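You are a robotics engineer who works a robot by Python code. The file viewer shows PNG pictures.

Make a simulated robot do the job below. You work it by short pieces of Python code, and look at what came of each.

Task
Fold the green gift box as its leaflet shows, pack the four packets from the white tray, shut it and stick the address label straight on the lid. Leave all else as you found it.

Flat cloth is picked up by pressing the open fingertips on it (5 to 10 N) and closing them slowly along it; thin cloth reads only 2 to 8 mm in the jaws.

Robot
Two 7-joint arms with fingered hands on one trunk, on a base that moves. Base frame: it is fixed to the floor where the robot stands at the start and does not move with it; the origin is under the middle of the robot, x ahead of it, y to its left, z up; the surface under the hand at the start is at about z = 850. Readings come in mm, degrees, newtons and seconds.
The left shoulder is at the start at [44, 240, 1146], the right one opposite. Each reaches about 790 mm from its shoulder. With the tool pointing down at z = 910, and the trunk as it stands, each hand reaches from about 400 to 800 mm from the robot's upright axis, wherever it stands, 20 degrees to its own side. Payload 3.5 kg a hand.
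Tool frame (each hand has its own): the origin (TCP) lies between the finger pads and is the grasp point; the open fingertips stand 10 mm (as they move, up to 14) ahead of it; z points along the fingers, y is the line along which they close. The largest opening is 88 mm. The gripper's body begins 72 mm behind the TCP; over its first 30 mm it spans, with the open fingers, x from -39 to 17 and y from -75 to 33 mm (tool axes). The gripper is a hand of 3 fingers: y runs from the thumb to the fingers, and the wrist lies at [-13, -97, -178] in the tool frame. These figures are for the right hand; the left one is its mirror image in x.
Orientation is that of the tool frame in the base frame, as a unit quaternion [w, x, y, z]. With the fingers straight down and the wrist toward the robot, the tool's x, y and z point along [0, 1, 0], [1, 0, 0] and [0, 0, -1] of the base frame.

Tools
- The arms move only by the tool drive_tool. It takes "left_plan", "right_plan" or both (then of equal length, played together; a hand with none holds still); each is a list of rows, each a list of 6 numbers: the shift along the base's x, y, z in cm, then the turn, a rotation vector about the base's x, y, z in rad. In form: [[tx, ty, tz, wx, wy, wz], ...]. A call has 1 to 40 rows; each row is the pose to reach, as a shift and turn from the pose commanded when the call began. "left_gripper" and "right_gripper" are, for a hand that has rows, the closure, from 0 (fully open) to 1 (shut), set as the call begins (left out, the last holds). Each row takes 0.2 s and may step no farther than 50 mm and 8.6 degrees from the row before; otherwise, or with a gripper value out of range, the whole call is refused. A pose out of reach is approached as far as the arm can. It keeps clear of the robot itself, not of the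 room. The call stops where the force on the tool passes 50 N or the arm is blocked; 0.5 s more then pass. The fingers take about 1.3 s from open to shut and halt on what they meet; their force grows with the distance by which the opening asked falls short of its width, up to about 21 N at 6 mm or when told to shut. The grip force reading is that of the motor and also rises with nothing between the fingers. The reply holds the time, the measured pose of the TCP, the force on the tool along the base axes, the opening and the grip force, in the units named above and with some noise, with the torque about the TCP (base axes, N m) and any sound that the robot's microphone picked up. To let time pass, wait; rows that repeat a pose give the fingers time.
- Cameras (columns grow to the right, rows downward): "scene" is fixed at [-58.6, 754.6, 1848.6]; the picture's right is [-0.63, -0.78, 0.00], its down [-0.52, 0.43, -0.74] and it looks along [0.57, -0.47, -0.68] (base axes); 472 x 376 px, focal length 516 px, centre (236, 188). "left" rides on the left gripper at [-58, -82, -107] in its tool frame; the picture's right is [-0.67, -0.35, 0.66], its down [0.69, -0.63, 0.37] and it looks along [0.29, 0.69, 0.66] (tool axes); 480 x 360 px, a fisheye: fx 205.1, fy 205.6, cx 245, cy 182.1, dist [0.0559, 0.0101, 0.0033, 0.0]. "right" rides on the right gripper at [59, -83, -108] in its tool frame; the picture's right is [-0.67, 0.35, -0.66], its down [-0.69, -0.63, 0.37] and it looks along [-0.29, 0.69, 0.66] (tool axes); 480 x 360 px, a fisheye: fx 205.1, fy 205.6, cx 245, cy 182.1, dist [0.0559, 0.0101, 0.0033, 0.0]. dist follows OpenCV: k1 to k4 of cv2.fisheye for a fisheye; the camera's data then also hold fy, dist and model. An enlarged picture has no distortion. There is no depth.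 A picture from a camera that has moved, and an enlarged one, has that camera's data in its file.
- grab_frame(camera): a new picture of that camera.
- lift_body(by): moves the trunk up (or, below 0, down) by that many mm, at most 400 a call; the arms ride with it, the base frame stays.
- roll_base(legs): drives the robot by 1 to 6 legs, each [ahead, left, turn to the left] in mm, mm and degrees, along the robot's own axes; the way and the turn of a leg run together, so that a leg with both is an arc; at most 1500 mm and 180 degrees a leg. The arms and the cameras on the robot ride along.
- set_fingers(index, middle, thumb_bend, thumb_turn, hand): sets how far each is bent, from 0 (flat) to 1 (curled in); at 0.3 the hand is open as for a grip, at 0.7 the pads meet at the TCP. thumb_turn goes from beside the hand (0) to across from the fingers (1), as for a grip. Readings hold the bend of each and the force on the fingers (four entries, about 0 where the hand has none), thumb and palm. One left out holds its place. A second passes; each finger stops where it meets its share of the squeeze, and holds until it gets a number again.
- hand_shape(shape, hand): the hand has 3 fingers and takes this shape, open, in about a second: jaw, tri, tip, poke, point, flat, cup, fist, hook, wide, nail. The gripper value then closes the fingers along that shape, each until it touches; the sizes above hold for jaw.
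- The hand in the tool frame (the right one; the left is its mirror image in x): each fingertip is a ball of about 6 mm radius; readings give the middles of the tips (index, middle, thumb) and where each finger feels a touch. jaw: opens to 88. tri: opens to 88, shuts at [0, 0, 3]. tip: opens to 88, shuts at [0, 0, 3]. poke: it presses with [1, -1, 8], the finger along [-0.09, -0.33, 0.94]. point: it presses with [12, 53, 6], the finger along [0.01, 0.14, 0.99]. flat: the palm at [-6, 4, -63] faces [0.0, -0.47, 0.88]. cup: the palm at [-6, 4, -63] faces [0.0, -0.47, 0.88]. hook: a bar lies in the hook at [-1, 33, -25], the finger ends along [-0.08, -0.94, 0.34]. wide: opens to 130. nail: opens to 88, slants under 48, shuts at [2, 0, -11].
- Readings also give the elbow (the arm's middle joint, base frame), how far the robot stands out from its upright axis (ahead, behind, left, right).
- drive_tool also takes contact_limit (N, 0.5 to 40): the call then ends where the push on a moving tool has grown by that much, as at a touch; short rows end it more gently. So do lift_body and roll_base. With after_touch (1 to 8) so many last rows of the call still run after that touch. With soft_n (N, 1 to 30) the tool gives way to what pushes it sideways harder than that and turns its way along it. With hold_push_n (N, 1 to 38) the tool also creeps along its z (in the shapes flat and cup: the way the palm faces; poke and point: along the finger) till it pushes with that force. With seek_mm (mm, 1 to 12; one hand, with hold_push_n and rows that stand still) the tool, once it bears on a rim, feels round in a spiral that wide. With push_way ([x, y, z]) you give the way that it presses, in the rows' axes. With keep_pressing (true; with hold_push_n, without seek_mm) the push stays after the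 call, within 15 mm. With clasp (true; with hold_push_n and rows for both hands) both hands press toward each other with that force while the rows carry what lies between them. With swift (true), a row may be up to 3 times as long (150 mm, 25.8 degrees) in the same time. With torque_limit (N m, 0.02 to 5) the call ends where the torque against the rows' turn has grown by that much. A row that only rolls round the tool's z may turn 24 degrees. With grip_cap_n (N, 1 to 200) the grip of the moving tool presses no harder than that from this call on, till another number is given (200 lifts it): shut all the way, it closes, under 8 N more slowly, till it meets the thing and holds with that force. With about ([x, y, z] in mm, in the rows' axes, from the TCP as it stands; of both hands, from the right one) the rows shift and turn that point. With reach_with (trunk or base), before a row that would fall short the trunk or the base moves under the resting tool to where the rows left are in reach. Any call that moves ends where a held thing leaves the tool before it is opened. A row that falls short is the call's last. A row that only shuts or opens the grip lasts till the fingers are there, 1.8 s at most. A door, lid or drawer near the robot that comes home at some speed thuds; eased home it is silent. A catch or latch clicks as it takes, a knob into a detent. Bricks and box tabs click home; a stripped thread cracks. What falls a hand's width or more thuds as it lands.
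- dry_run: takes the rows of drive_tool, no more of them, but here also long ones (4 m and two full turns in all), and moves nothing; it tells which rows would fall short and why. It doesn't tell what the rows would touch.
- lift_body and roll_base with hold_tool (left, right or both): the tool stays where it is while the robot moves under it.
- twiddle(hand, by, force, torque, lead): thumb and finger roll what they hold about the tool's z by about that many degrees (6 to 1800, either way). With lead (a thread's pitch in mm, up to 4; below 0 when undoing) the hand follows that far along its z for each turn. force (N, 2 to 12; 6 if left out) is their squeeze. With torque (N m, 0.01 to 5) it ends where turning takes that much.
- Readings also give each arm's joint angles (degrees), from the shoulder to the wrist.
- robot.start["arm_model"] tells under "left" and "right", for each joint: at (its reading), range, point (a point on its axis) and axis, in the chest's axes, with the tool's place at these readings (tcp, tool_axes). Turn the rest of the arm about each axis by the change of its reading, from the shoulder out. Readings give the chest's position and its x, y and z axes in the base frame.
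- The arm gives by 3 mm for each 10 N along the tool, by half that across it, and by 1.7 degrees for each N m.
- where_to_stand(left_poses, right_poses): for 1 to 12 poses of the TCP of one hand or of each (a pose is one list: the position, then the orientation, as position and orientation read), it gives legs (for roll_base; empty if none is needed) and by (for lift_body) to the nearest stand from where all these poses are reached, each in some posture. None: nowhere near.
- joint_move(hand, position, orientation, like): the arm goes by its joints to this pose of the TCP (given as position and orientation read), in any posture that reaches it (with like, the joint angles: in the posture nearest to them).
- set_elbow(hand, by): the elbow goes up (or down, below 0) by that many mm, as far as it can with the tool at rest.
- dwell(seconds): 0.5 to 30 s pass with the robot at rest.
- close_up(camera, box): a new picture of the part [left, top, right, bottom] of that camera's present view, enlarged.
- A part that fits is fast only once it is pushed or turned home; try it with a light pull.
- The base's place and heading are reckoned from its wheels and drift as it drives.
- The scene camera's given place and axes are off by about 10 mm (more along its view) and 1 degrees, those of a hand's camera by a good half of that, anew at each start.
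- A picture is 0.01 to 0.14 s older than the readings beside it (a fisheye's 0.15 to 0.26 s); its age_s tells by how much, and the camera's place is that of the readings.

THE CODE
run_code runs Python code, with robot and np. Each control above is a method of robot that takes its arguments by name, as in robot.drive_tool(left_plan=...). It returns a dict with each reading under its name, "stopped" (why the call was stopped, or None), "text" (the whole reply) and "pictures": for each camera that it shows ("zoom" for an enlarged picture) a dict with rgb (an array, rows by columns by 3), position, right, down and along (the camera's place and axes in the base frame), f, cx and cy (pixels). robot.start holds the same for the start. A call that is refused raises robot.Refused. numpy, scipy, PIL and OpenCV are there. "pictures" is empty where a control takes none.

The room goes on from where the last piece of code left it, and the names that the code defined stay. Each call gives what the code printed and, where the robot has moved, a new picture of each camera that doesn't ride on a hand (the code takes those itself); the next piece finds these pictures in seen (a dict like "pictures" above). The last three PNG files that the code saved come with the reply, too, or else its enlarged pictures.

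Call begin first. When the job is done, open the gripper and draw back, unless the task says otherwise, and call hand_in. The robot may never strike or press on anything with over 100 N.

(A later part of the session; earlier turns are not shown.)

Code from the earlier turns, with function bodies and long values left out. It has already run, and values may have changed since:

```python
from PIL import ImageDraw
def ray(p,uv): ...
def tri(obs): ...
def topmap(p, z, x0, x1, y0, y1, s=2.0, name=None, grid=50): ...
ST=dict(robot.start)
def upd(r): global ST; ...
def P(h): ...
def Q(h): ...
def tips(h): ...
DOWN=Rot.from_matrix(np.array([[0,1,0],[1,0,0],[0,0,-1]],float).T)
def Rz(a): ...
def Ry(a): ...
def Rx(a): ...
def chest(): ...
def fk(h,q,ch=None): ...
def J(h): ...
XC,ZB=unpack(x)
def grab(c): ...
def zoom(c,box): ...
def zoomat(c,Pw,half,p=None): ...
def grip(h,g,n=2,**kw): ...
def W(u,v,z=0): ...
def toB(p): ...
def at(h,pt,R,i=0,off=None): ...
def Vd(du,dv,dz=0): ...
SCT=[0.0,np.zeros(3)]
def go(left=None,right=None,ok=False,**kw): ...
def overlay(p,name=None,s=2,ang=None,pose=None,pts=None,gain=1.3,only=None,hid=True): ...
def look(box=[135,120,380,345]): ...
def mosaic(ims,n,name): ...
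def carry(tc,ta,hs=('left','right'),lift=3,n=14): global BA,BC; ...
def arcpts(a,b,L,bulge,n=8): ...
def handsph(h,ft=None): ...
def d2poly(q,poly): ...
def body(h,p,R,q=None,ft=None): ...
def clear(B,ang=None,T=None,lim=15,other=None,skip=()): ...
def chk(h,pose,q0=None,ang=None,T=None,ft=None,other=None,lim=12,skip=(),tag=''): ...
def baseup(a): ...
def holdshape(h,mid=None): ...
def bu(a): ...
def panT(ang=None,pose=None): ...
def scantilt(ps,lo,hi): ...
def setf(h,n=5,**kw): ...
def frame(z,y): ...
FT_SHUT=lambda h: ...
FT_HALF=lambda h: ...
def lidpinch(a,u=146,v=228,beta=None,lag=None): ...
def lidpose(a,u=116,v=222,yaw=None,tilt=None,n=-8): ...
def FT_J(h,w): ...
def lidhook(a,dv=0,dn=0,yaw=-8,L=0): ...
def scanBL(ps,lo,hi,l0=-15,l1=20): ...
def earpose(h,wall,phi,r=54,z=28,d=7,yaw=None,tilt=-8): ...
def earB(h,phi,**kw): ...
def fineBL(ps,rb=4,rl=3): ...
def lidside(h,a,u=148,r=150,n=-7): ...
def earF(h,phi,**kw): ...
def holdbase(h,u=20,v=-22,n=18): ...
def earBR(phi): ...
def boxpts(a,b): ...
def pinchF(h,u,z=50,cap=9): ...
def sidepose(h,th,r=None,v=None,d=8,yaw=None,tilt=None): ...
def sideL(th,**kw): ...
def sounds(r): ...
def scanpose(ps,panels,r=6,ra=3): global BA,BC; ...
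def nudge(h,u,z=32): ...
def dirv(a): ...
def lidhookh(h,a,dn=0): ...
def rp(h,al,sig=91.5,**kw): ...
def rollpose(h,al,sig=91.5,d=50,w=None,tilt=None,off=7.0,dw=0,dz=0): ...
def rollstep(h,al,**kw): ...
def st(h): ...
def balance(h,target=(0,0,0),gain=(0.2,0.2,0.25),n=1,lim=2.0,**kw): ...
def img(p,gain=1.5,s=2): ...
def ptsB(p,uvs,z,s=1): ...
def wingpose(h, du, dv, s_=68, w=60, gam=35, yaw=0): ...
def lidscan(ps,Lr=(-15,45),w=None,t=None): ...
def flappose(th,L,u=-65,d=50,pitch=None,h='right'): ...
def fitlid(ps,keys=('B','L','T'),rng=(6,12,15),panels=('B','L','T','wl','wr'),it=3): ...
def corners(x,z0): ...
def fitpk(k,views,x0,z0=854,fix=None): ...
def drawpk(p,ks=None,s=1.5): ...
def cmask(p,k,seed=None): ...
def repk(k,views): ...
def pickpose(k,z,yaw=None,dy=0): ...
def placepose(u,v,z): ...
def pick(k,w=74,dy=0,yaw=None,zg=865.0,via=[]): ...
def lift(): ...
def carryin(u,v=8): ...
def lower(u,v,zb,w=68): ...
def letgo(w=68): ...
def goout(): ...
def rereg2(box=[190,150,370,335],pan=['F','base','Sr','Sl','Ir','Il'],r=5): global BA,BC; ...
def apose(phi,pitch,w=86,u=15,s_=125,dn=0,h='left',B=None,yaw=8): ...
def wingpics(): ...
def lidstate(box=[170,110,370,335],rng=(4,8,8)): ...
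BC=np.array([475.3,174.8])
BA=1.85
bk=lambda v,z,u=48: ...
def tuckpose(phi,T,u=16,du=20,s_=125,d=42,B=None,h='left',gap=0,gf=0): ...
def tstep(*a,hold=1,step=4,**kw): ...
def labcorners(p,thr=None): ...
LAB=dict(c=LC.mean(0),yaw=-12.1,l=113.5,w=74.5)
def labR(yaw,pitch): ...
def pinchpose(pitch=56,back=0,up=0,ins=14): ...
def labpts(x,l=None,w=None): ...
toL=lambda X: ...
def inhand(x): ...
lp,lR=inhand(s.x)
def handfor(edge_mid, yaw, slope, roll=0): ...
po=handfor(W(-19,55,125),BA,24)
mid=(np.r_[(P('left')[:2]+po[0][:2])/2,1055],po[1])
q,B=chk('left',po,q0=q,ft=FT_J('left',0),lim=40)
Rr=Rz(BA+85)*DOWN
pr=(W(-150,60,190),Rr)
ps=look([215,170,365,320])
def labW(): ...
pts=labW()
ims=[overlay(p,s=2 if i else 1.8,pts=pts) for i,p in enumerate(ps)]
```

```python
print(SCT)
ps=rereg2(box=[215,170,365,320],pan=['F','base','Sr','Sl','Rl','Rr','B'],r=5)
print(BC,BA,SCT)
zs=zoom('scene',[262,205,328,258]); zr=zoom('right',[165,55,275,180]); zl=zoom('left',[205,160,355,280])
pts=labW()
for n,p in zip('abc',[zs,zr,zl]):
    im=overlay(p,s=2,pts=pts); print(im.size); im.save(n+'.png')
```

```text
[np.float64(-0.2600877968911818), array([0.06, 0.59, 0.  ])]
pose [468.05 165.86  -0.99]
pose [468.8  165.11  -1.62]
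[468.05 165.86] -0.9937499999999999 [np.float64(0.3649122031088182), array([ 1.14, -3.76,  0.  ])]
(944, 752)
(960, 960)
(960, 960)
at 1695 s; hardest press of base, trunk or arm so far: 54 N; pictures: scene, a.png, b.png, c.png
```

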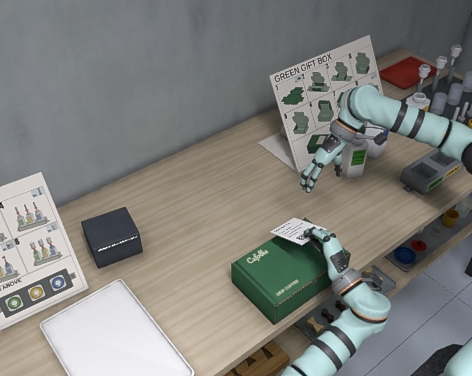

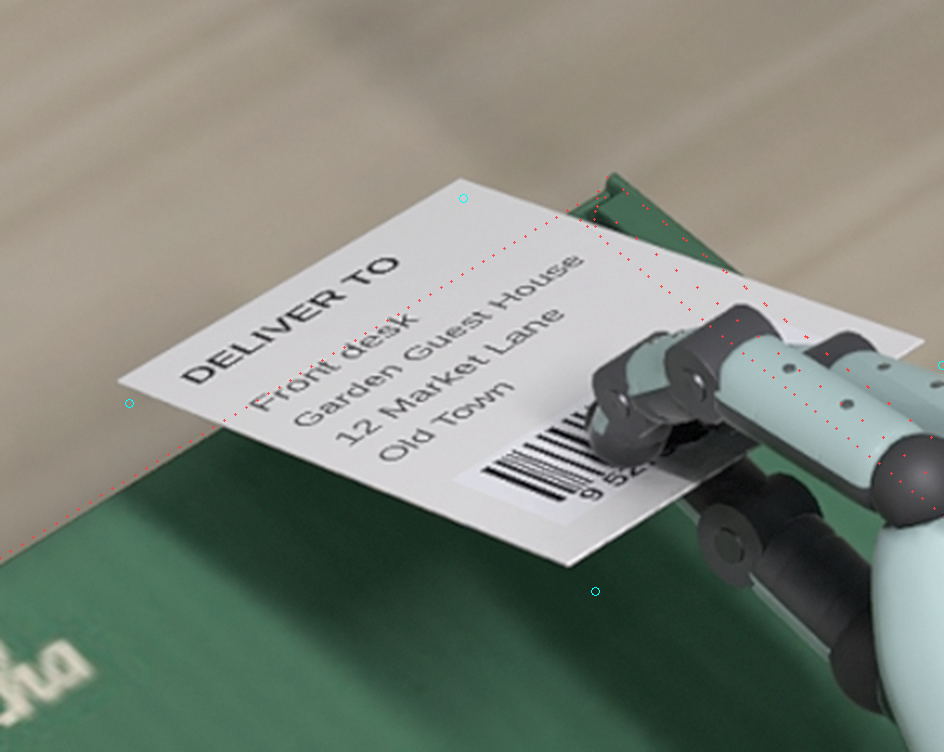

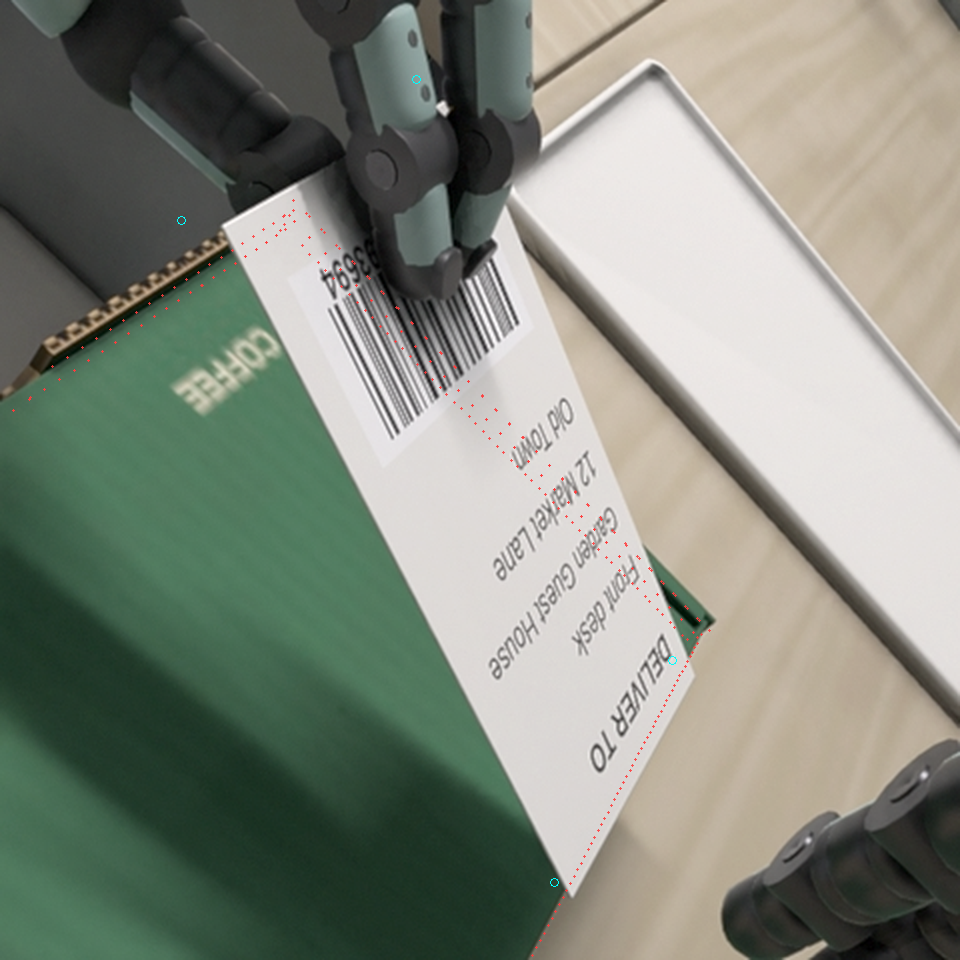

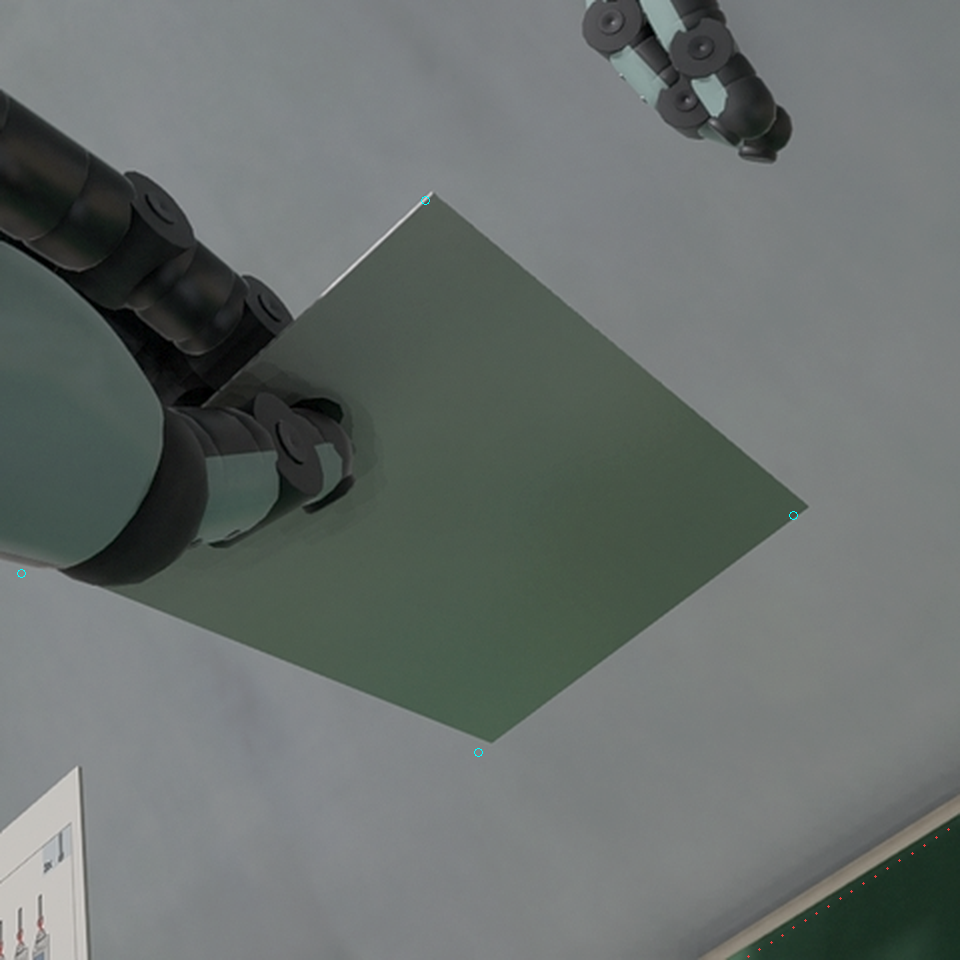

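```python
from scipy.optimize import least_squares
obs=[(zs,{0:(460,178),1:(924,341),2:(569,567),3:(118,381)}),(zr,{0:(572,897),1:(222,226),3:(694,677)}),(zl,{0:(809,507),1:(432,193),3:(492,743)})]
def rres(X,obs):
    out=[]
    for p,d in obs:
        for i,uv in d.items():
            dd=ray(p,np.array(uv)/2-.5); out+=list(np.cross(X[i]-np.array(p['position']),dd))
    return np.array(out)
for i in range(4):
    o=[(p,np.array(d[i])/2-.5) for p,d in obs if i in d]
    if len(o)>1:
        X,e=tri(o); print(i,toB(X).round(1),np.round(e,1))
x0=np.r_[labW().mean(0),BA,24,0]
for free in(0,1):
  for ob in (obs,obs[:2],obs[1:],[obs[0],obs[2]]):
    s=least_squares(lambda x:rres(labpts(x[:6],*(x[6:] if free else ())),ob),np.r_[x0,113.5,74.5] if free else x0)
    print(free,toB(s.x[:3]).round(1),(s.x[3]-BA).round(2),s.x[4:].round(1),np.sqrt((s.fun**2).mean()*3).round(2))
```

```text
0 [-58.1  57.8 125. ] [0.3 1.2 1.1]
1 [-56.1 -45.2 173. ] [0.5 0.9 0.9]
3 [ 17.4  59.1 124.8] [0.7 1.1 0.7]
0 [-19.5   6.8 148.7] -1.0 [24.7 -0.5] 0.94
0 [-19.    6.5 149.3] -1.2 [24.5 -0.7] 0.57
0 [-19.6   7.3 149.2] -0.72 [25.3  0.2] 1.03
0 [-20.    6.8 148. ] -1.01 [24.8 -0.6] 0.53
1 [-19.4   6.8 148.7] -1.04 [ 24.8  -0.5 113.8  75.4] 0.86
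1 [-19.    6.5 149.3] -1.19 [ 24.5  -0.7 113.6  75. ] 0.54
1 [-19.2   7.4 149.1] -0.94 [ 25.2   0.  114.   75.7] 0.94
1 [-19.9   6.8 148. ] -1.04 [ 24.8  -0.5 113.7  75.5] 0.29
at 1695 s; hardest press of base, trunk or arm so far: 54 N; pictures: none, as the robot has not moved
```

```python
LAB['l']=113.8; LAB['w']=75.2
s=least_squares(lambda x:rres(labpts(x),obs),x0); h='left'
lp,lR=inhand(s.x); print(lp,lR.as_matrix().round(3))
def labW():
    Lc=P('left')+Q('left').apply(lp); LR=Q('left')*lR; a,b=LAB['l']/2,LAB['w']/2
    return LR.apply([[a,-b,0],[-a,-b,0],[-a,b,0],[a,b,0]])+Lc
po=handfor(W(-19,56.9,78),BA,22)
q,B=chk('left',po,ft=FT_J('left',0),lim=25)
r=go(left=[po],step=5,astep=1,contact_limit=3,hold=1); print(r['stopped'])
print(np.array([toB(x) for x in labW()]).round(1))
grip('right',1-34/88,n=3); st('right')
upd(robot.dwell(seconds=0.5))
pts=labW(); c=pts.mean(0)
zs=zoomat('scene',c,27); zr=zoomat('right',c,62); zl=zoom('left',[205,160,355,280])
for n,p in zip('abc',[zs,zr,zl]):
    im=overlay(p,s=2,pts=pts); im.save(n+'.png')
```

```text
[ 2.29 -4.68 44.39] [[ 0.04  1.    0.  ]
 [-0.14  0.    0.99]
 [ 0.99 -0.04  0.14]]
 left [45, 21, -70, 104, -42, -97, 121] e0 elb [186, 452, 923] thumb/F:15 thumb/L:16 thumb/T:16
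left p [430.6 147.6 967.1] tip [-23.7 -34.2 115.8] F [ 0.6 -0.1  0.5] w 0.7 ff [4.6, 2.2, 0.1, 0.0, 6.9, 0.0] j [45, 21, -71, 105, -42, -97, 120] elb [188, 453, 926]
None
[[-55.5  57.5  76.5]
 [-55.8 -47.9 119.6]
 [ 19.3 -47.8 120.2]
 [ 19.7  57.5  77.2]]
33.9 [-128.1   69.9  186.3] [-173.9   57.2  186.5] [ 0.3 -0.6 -0.6] [0.0, 0.0, 0.0, 0.0, 0.1, 0.0] 0.1
at 1700 s; hardest press of base, trunk or arm so far: 54 N; pictures: scene, a.png, b.png, c.png
```

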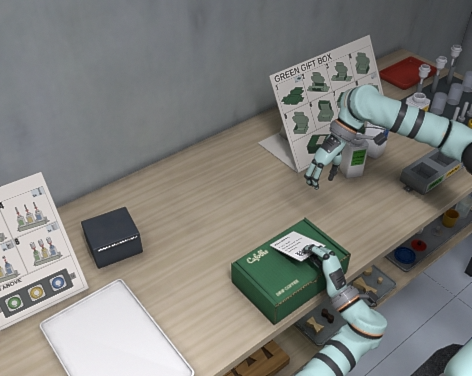

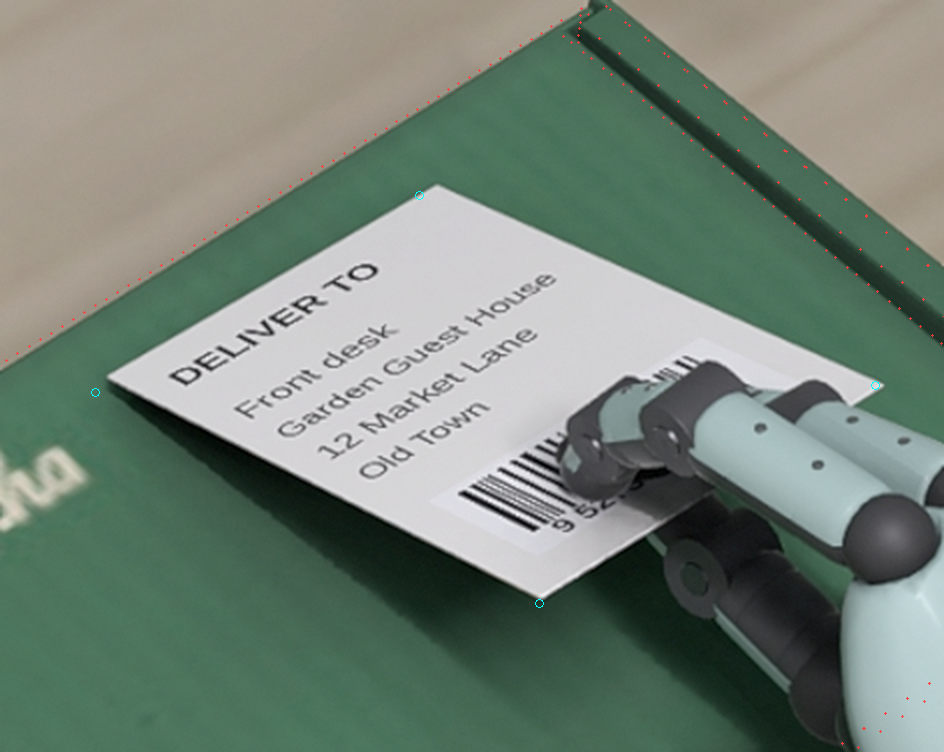

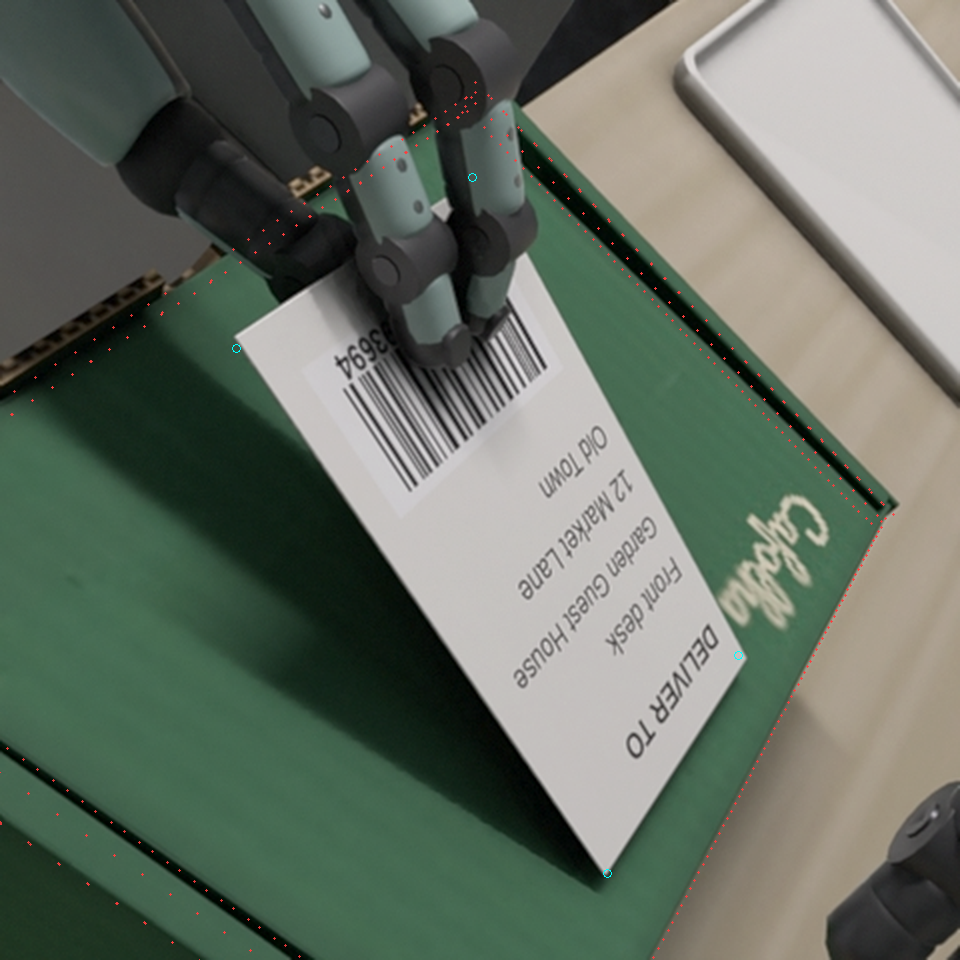

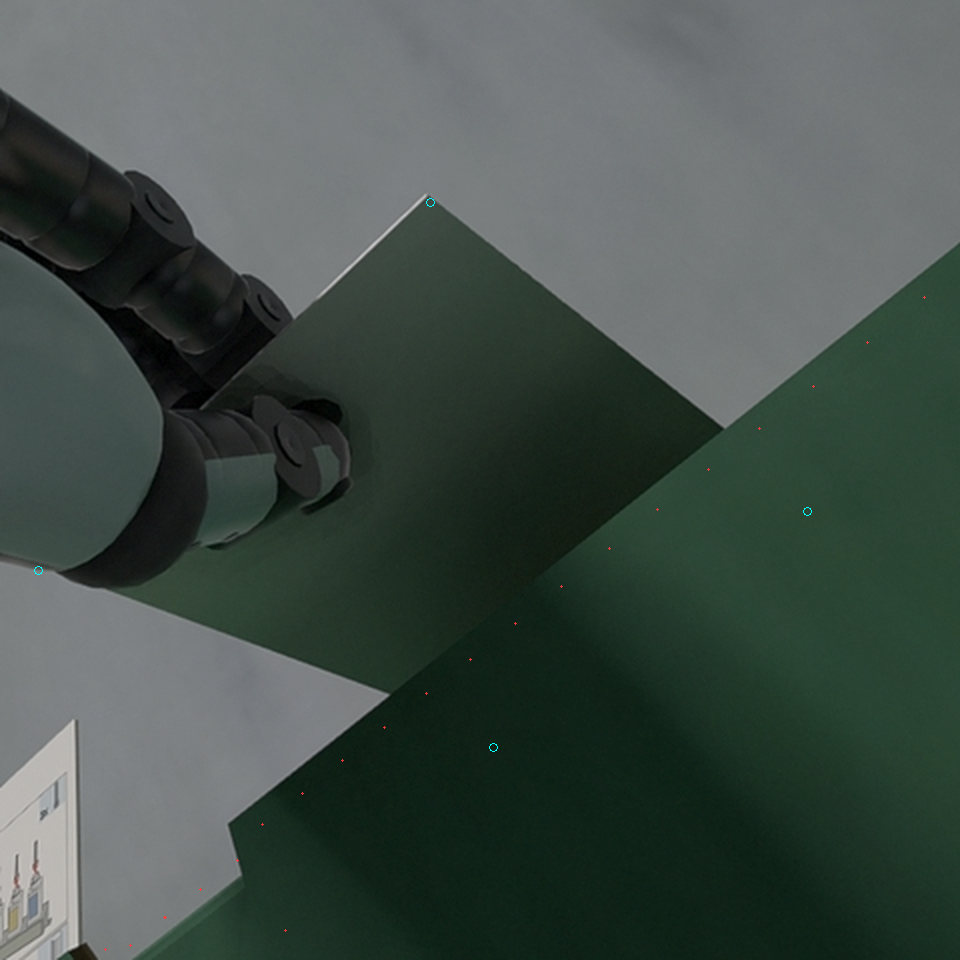

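```python
obs=[(zs,{0:(438,184),1:(884,385),2:(541,599),3:(106,377)}),(zr,{0:(607,875),1:(235,336),3:(747,656)}),(zl,{1:(427,194)})]
x0=np.r_[labW().mean(0),BA,22,0]
s=least_squares(lambda x:rres(labpts(x),obs),x0)
print(toB(s.x[:3]).round(1),(s.x[3]-BA).round(2),s.x[4:].round(1),np.sqrt((s.fun**2).mean()*3).round(2))
print(np.array([toB(x) for x in labpts(s.x)]).round(1)); print(inhand(s.x)[0],inhand(s.x)[1].as_matrix().round(3))
S=zoom('scene',[222,205,360,315]); Rz_=zoomat('right',W(0,0,72),120)
a=topmap(S,ZB+72,370,570,30,300,s=3.2,grid=0); b=topmap(Rz_,ZB+72,370,570,30,300,s=3.2,grid=0)
def boxlines(im,x1=570,y1=300,s=3.2,extra=()):
    d=ImageDraw.Draw(im,'RGBA')
    def px(p): return ((y1-p[1])*s,(x1-p[0])*s)
    for (u0,u1,v0,v1,c) in[(-119,119,-77.5,77.5,(255,0,0,120)),(-19-37.6,-19+37.6,-56.9,56.9,(0,255,255,160))]:
        d.line([px(W(u,v)) for u,v in[(u0,v0),(u1,v0),(u1,v1),(u0,v1),(u0,v0)]],fill=c)
    return im
boxlines(a).save('a.png'); boxlines(b).save('b.png')
```

```text
[-19.5   4.1 100.4] -1.17 [21.6  0.6] 0.62
[[-58.2  56.1  79.1]
 [-56.  -49.7 121. ]
 [ 19.1 -47.9 121.7]
 [ 17.   57.9  79.8]]
[ 1.05 -2.91 43.51] [[ 0.02  1.   -0.01]
 [-0.13  0.01  0.99]
 [ 0.99 -0.02  0.13]]
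at 1700 s; hardest press of base, trunk or arm so far: 54 N; pictures: a.png, b.png
```

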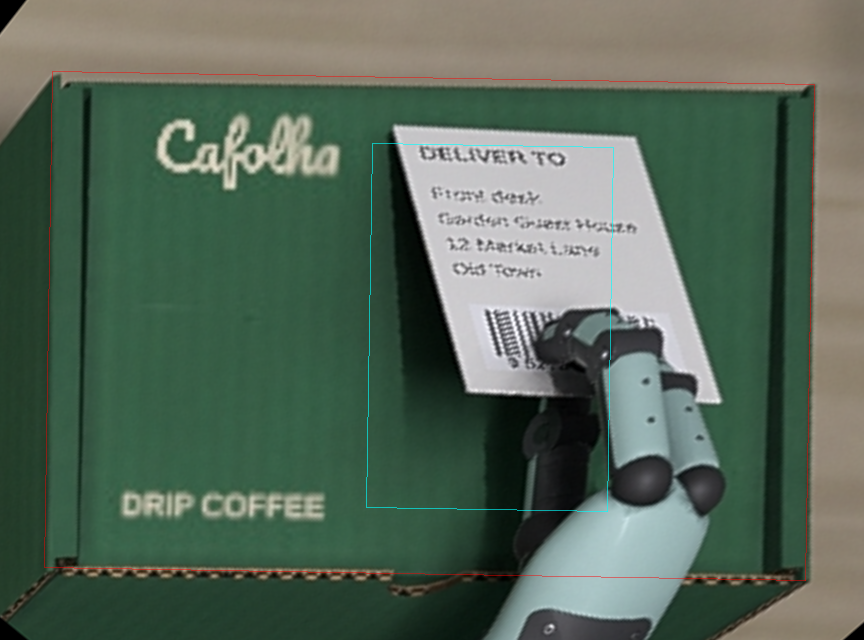

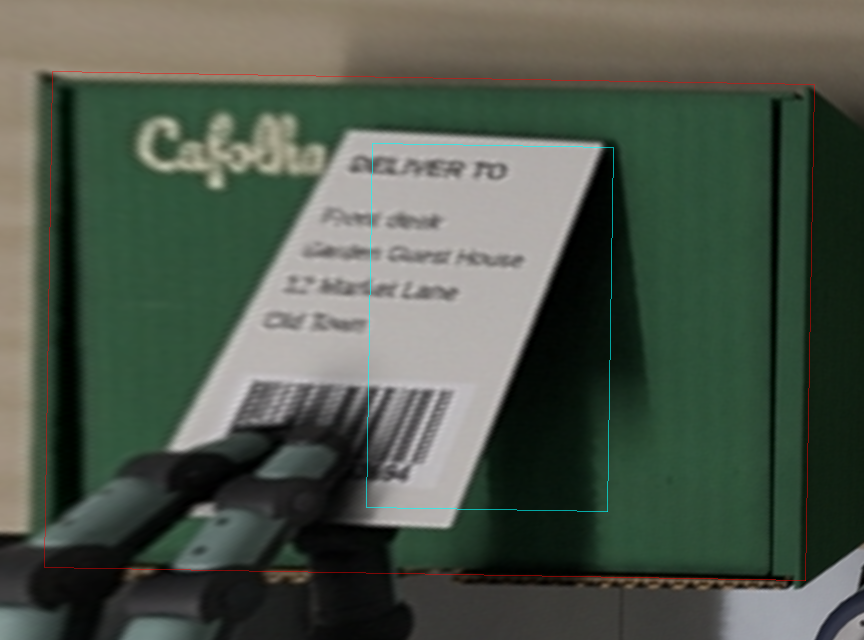

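```python
lp,lR=inhand(s.x)
po=handfor(W(-19,56,75),BA+0.4,21.5)
r=go(left=[po],step=2,astep=0.5,contact_limit=3,hold=1); print(r['stopped'])
upd(robot.dwell(seconds=0.5))
print(np.array([toB(x) for x in labW()]).round(1))
def views():
    global S,Rz_
    S=zoom('scene',[222,205,360,315]); Rz_=zoomat('right',W(0,0,72),120)
    a=topmap(S,ZB+71,370,570,30,300,s=3.2,grid=0); b=topmap(Rz_,ZB+71,370,570,30,300,s=3.2,grid=0)
    boxlines(a).save('a.png'); boxlines(b).save('b.png')
views()
zr=zoomat('right',W(-19,50,72),40); img(zr,1.3,2).save('c.png')
```

```text
left p [429.7 144.4 963.4] tip [-26.9 -33.7 113.6] F [-1.3  0.3  0.3] w 0.0 ff [4.2, 2.2, 0.0, 0.0, 6.5, 0.0] j [45, 20, -71, 103, -42, -100, 122] elb [182, 446, 923]
None
[[-58.8  56.8  76.8]
 [-59.3 -49.3 117.8]
 [ 15.9 -49.9 117.3]
 [ 16.4  56.3  76.3]]
at 1702 s; hardest press of base, trunk or arm so far: 54 N; pictures: scene, a.png, b.png, c.png
```

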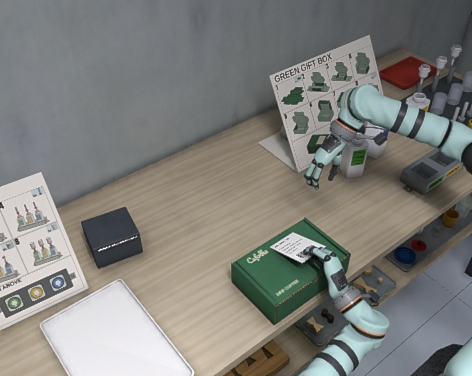

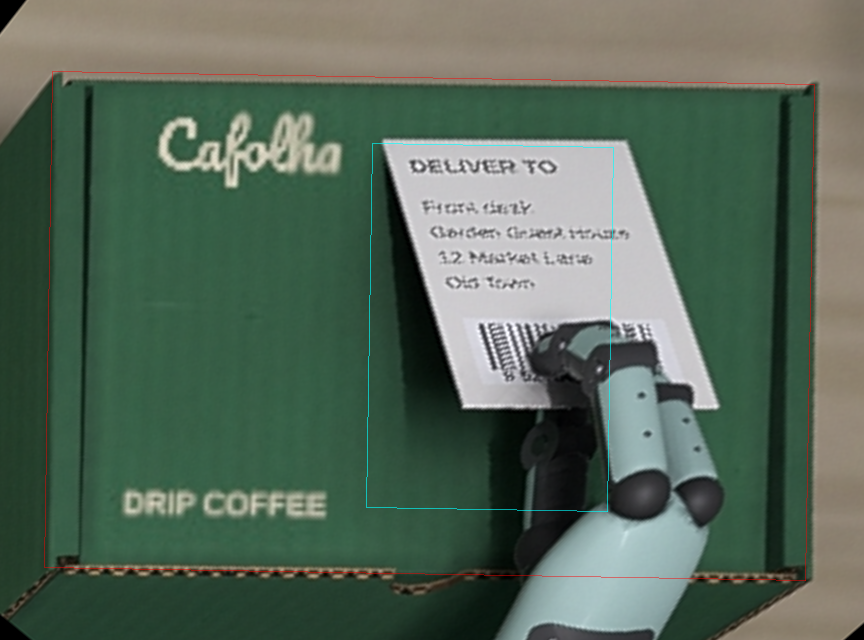

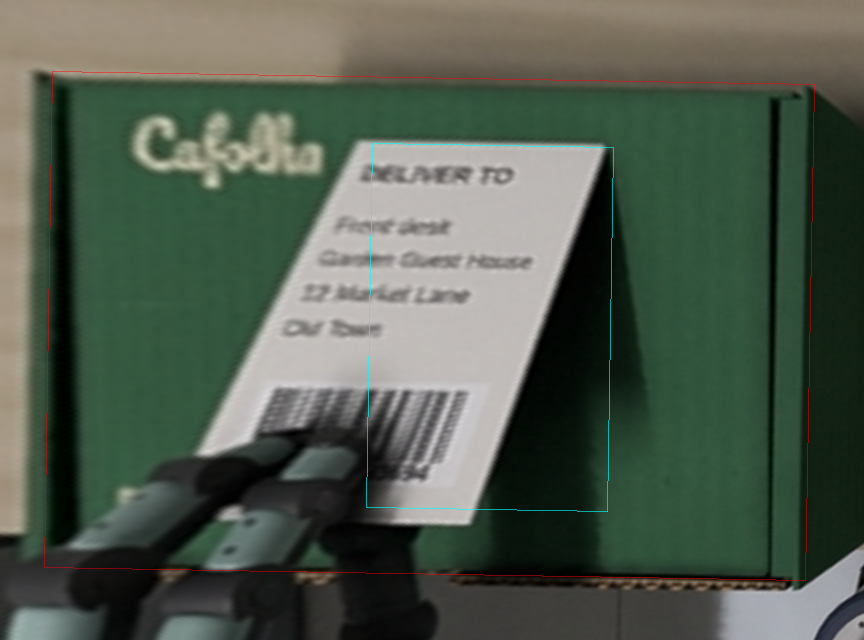

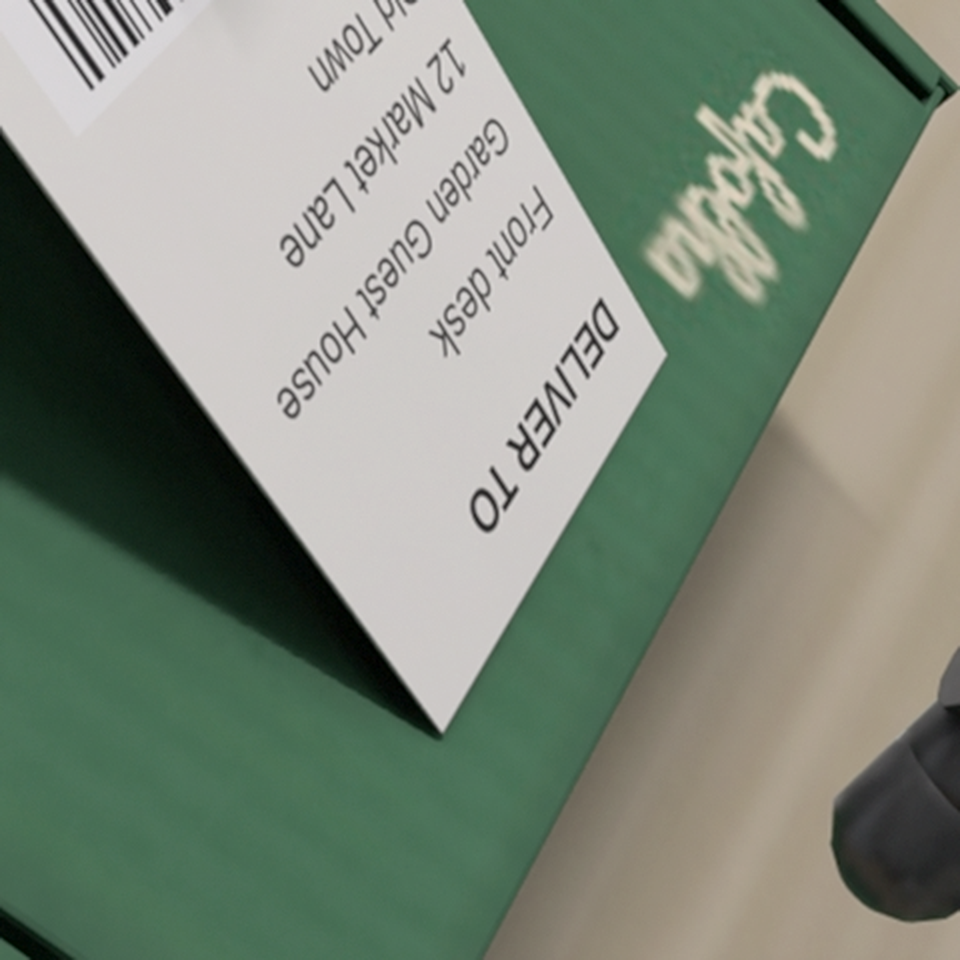

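```python
r=upd(robot.drive_tool(left_plan=[[0,0,-0.15*k,0,0,-np.radians(0.1*k)] for k in(1,2,3)]+[[0,0,-0.45,0,0,-np.radians(0.3)]],contact_limit=3)); print(r['stopped']); sounds(r)
# right-hand tip geometry in the tool frame, averaged
Ts=[];Ps=[]
for i in range(5):
    upd(robot.dwell(seconds=0.5)); Ts.append(Q('right').inv().apply(np.array(tips('right'))-P('right'))); Ps.append(labW())
Tt=np.mean(Ts,0); print(Tt.round(1)); print(np.array([toB(x) for x in np.mean(Ps,0)]).round(1))
d=Tt[0]-Tt[2]  # thumb->index
yaw_off=np.degrees(np.arctan2(d[0],d[1])); tilt=np.degrees(np.arctan2(d[2],d[1])); print(yaw_off,tilt)
# orientation with thumb->index along +u, level
from scipy.spatial.transform import Rotation as Rot
Rp,_=Rot.align_vectors([Vd(1,0,0),[0,0,-1]],[d/np.linalg.norm(d),[0,0,1]],weights=[100,1])
midoff=(Tt[0]+Tt[2])/2
print(Rp.apply(Tt-midoff).round(1))
pin=lambda z,v=48: at('right',W(-19,v,z),Rp,off=midoff)
qL,BL=chk('left',(P('left'),Q('left')),ft=FT_J('left',0),lim=25)
for z in(150,110,82): chk('right',pin(z),ft=Tt,other=BL,lim=45,skip=('L','T','B','base','Il','Ir','Sr','Sl','Rr','Rl'))
views()
```

```text
None
[[  5.3  23.1   2.6]
 [ -9.   23.    3.2]
 [ -0.3 -23.7   3.3]]
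[[-56.7  56.8  72.6]
 [-57.5 -49.3 113.7]
 [ 17.7 -50.  113.3]
 [ 18.5  56.1  72.2]]
6.823462399033554 -0.85692425528822
[[  0.4  23.6   0. ]
 [ 14.6  21.5  -0.6]
 [ -0.4 -23.6  -0. ]]
 left [45, 20, -71, 102, -42, -99, 123] e0 elb [184, 445, 920] thumb/F:7 thumb/L:9 thumb/T:9 thumbtip/L:22
 right [90, 34, -61, 62, 128, -82, -16] e0 elb [298, -131, 1150] 
 right [86, 32, -61, 62, 124, -78, -19] e0 elb [296, -131, 1127] 
 right [83, 31, -61, 61, 122, -76, -21] e0 elb [294, -130, 1112]
at 1705 s; hardest press of base, trunk or arm so far: 54 N; pictures: scene, a.png, b.png
```

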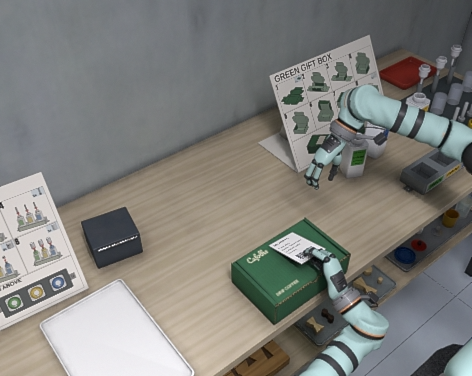

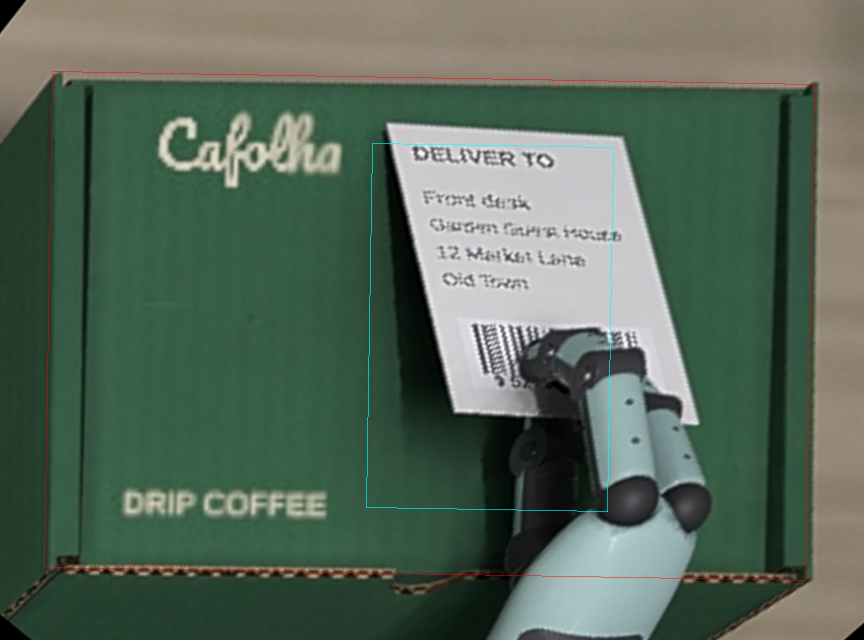

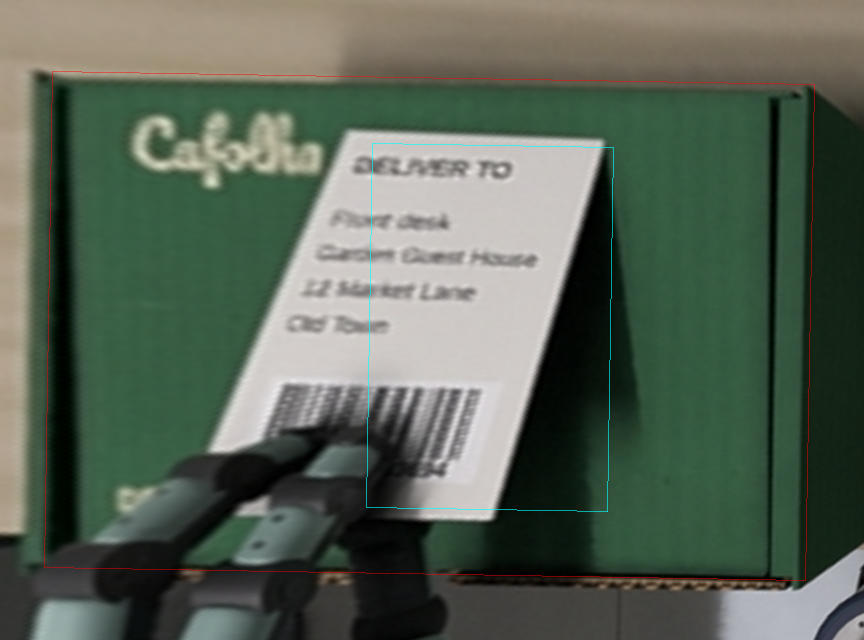

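```python
st('left')
pts=labW(); c=pts.mean(0)
zs=zoomat('scene',c,27); zr=zoomat('right',c,62); zl=zoom('left',[205,160,355,280])
for n,p in zip('abc',[zs,zr,zl]):
    im=overlay(p,s=2,pts=pts); im.save(n+'.png')
```

```text
0.0 [ -8.8 -34.1 109.2] [-19.4 -37.6 102.5] [-0.7 -1.   0.6] [4.5, 2.3, 0.0, 0.1, 6.9, 0.0] 9.6
at 1705 s; hardest press of base, trunk or arm so far: 54 N; pictures: a.png, b.png, c.png
```

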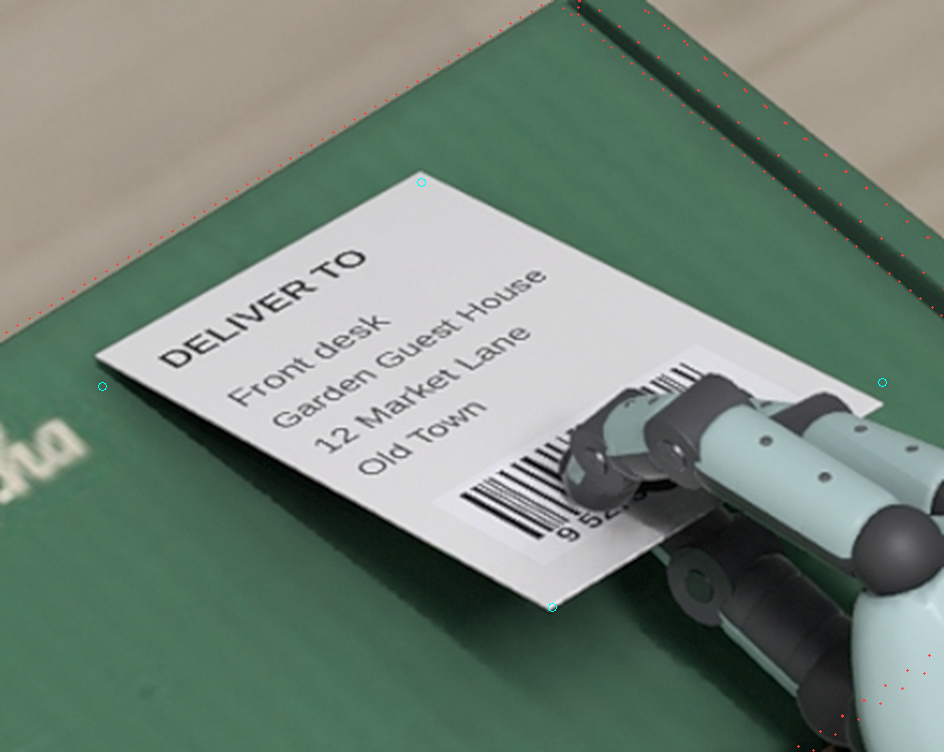

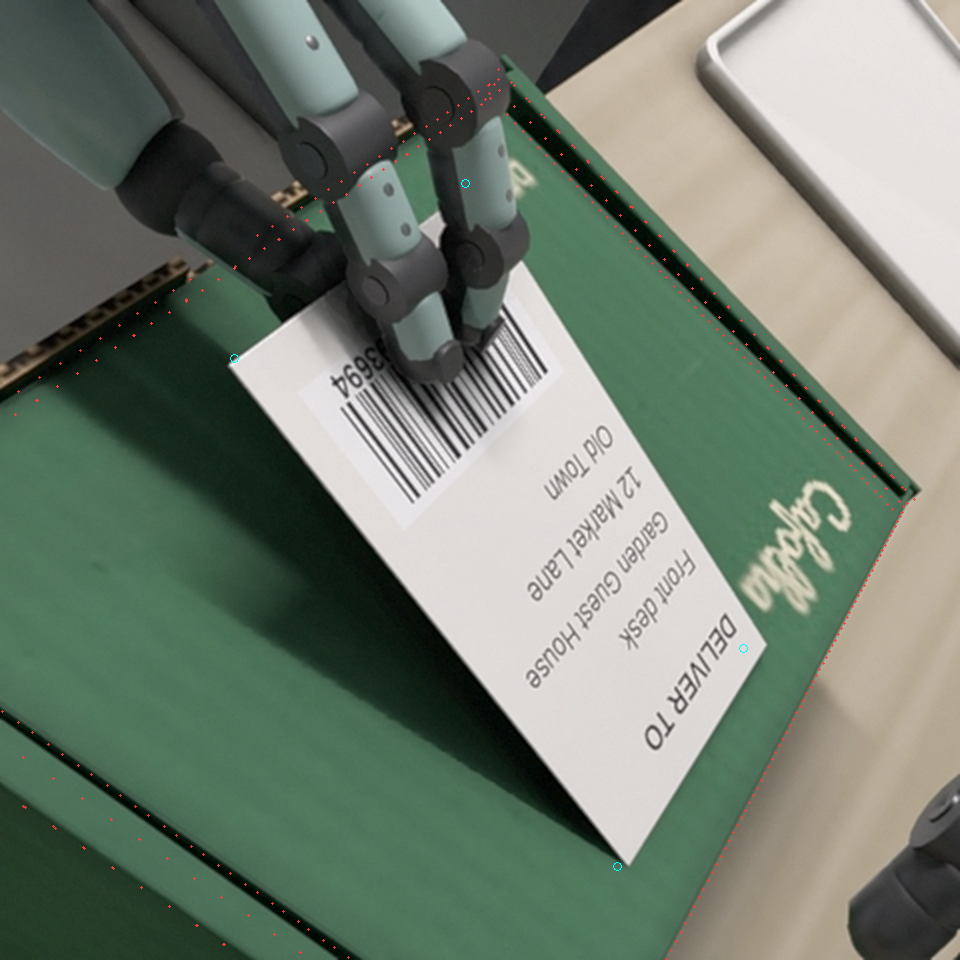

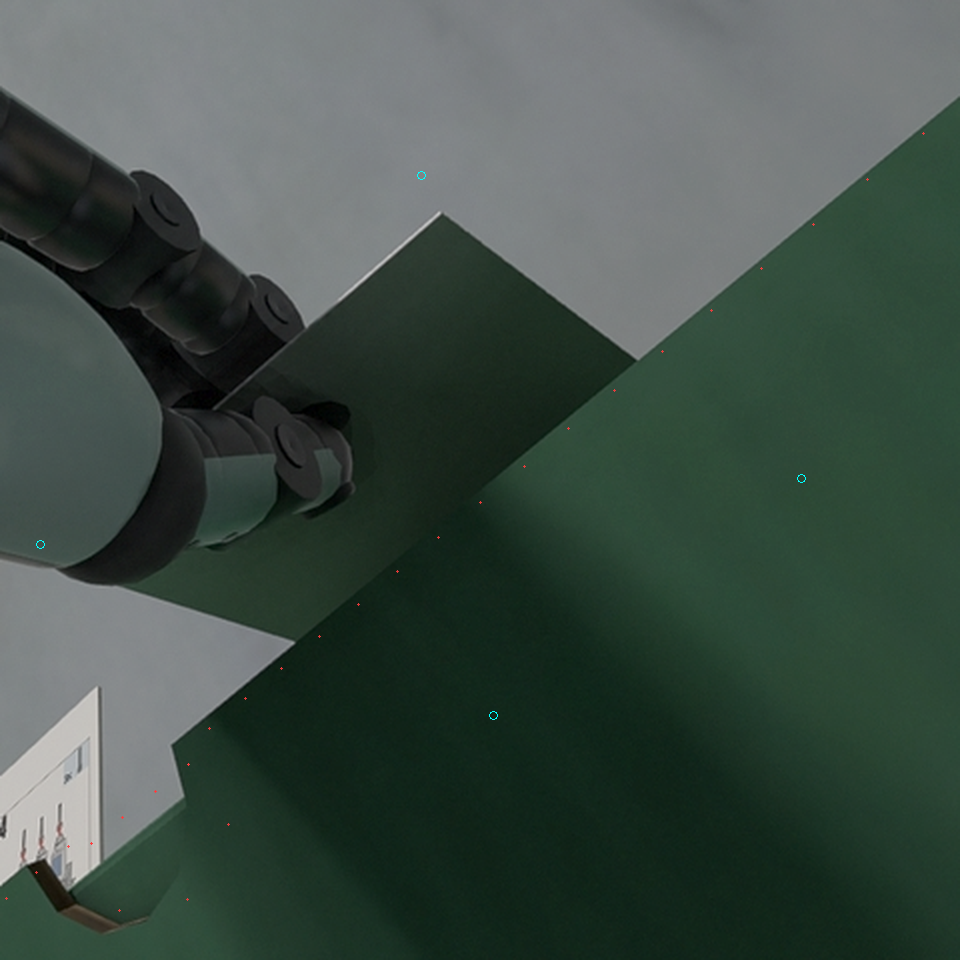

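```python
obs=[(zs,{0:(422,171),1:(883,404),2:(552,609),3:(95,356)}),(zr,{0:(628,864),1:(228,365),3:(767,645)}),(zl,{1:(441,212)})]
x0=np.r_[labW().mean(0),BA,20,0]
for ob in(obs,obs[:2]):
    s=least_squares(lambda x:rres(labpts(x),ob),x0)
    print(toB(s.x[:3]).round(1),(s.x[3]-BA).round(2),s.x[4:].round(1),np.sqrt((s.fun**2).mean()*3).round(2))
    print(np.array([toB(x) for x in labpts(s.x)]).round(1)); print(inhand(s.x)[0],inhand(s.x)[1].as_matrix().round(3))
```

```text
[-19.2   4.2  93.6] 0.14 [17.8  2.7] 0.79
[[-56.6  57.9  74.5]
 [-56.8 -50.5 109.3]
 [ 18.3 -49.6 112.6]
 [ 18.5  58.8  77.9]]
[ 1.35 -2.05 44.07] [[ 0.01  1.   -0.06]
 [-0.07  0.06  1.  ]
 [ 1.   -0.01  0.07]]
[-19.2   4.   94.1] 0.06 [18.   2.3] 0.47
[[-56.7  57.6  75. ]
 [-56.8 -50.6 110.3]
 [ 18.3 -49.7 113.2]
 [ 18.4  58.5  78. ]]
[ 1.32 -1.57 43.75] [[ 0.01  1.   -0.06]
 [-0.07  0.06  1.  ]
 [ 1.   -0.01  0.07]]
at 1705 s; hardest press of base, trunk or arm so far: 54 N; pictures: none, as the robot has not moved
```

```python
r=go(right=[pin(165,50),pin(100,50)],step=15,astep=4,contact_limit=3); print(r['stopped'])
st('right')
zs=zoomat('scene',W(-19,20,85),30); img(zs,1.2,2).save('a.png')
zr=grab('right'); img(zr,1.2,2).save('b.png')
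```

```text
right p [521.9 145.6 956.7] tip [  4.2  51.5 100.6] F [-0.1 -0.3  0. ] w 33.9 ff [0.1, 0.1, 0.0, 0.0, 0.0, 0.1] j [85, 32, -61, 62, 124, -78, -20] elb [294, -132, 1122]
None
33.9 [  2.5  65.7 100. ] [-42.9  51.8 100.3] [-0.1 -0.3  0. ] [0.1, 0.1, 0.0, 0.0, 0.0, 0.1] 0.1
at 1714 s; hardest press of base, trunk or arm so far: 54 N; pictures: scene, a.png, b.png
```

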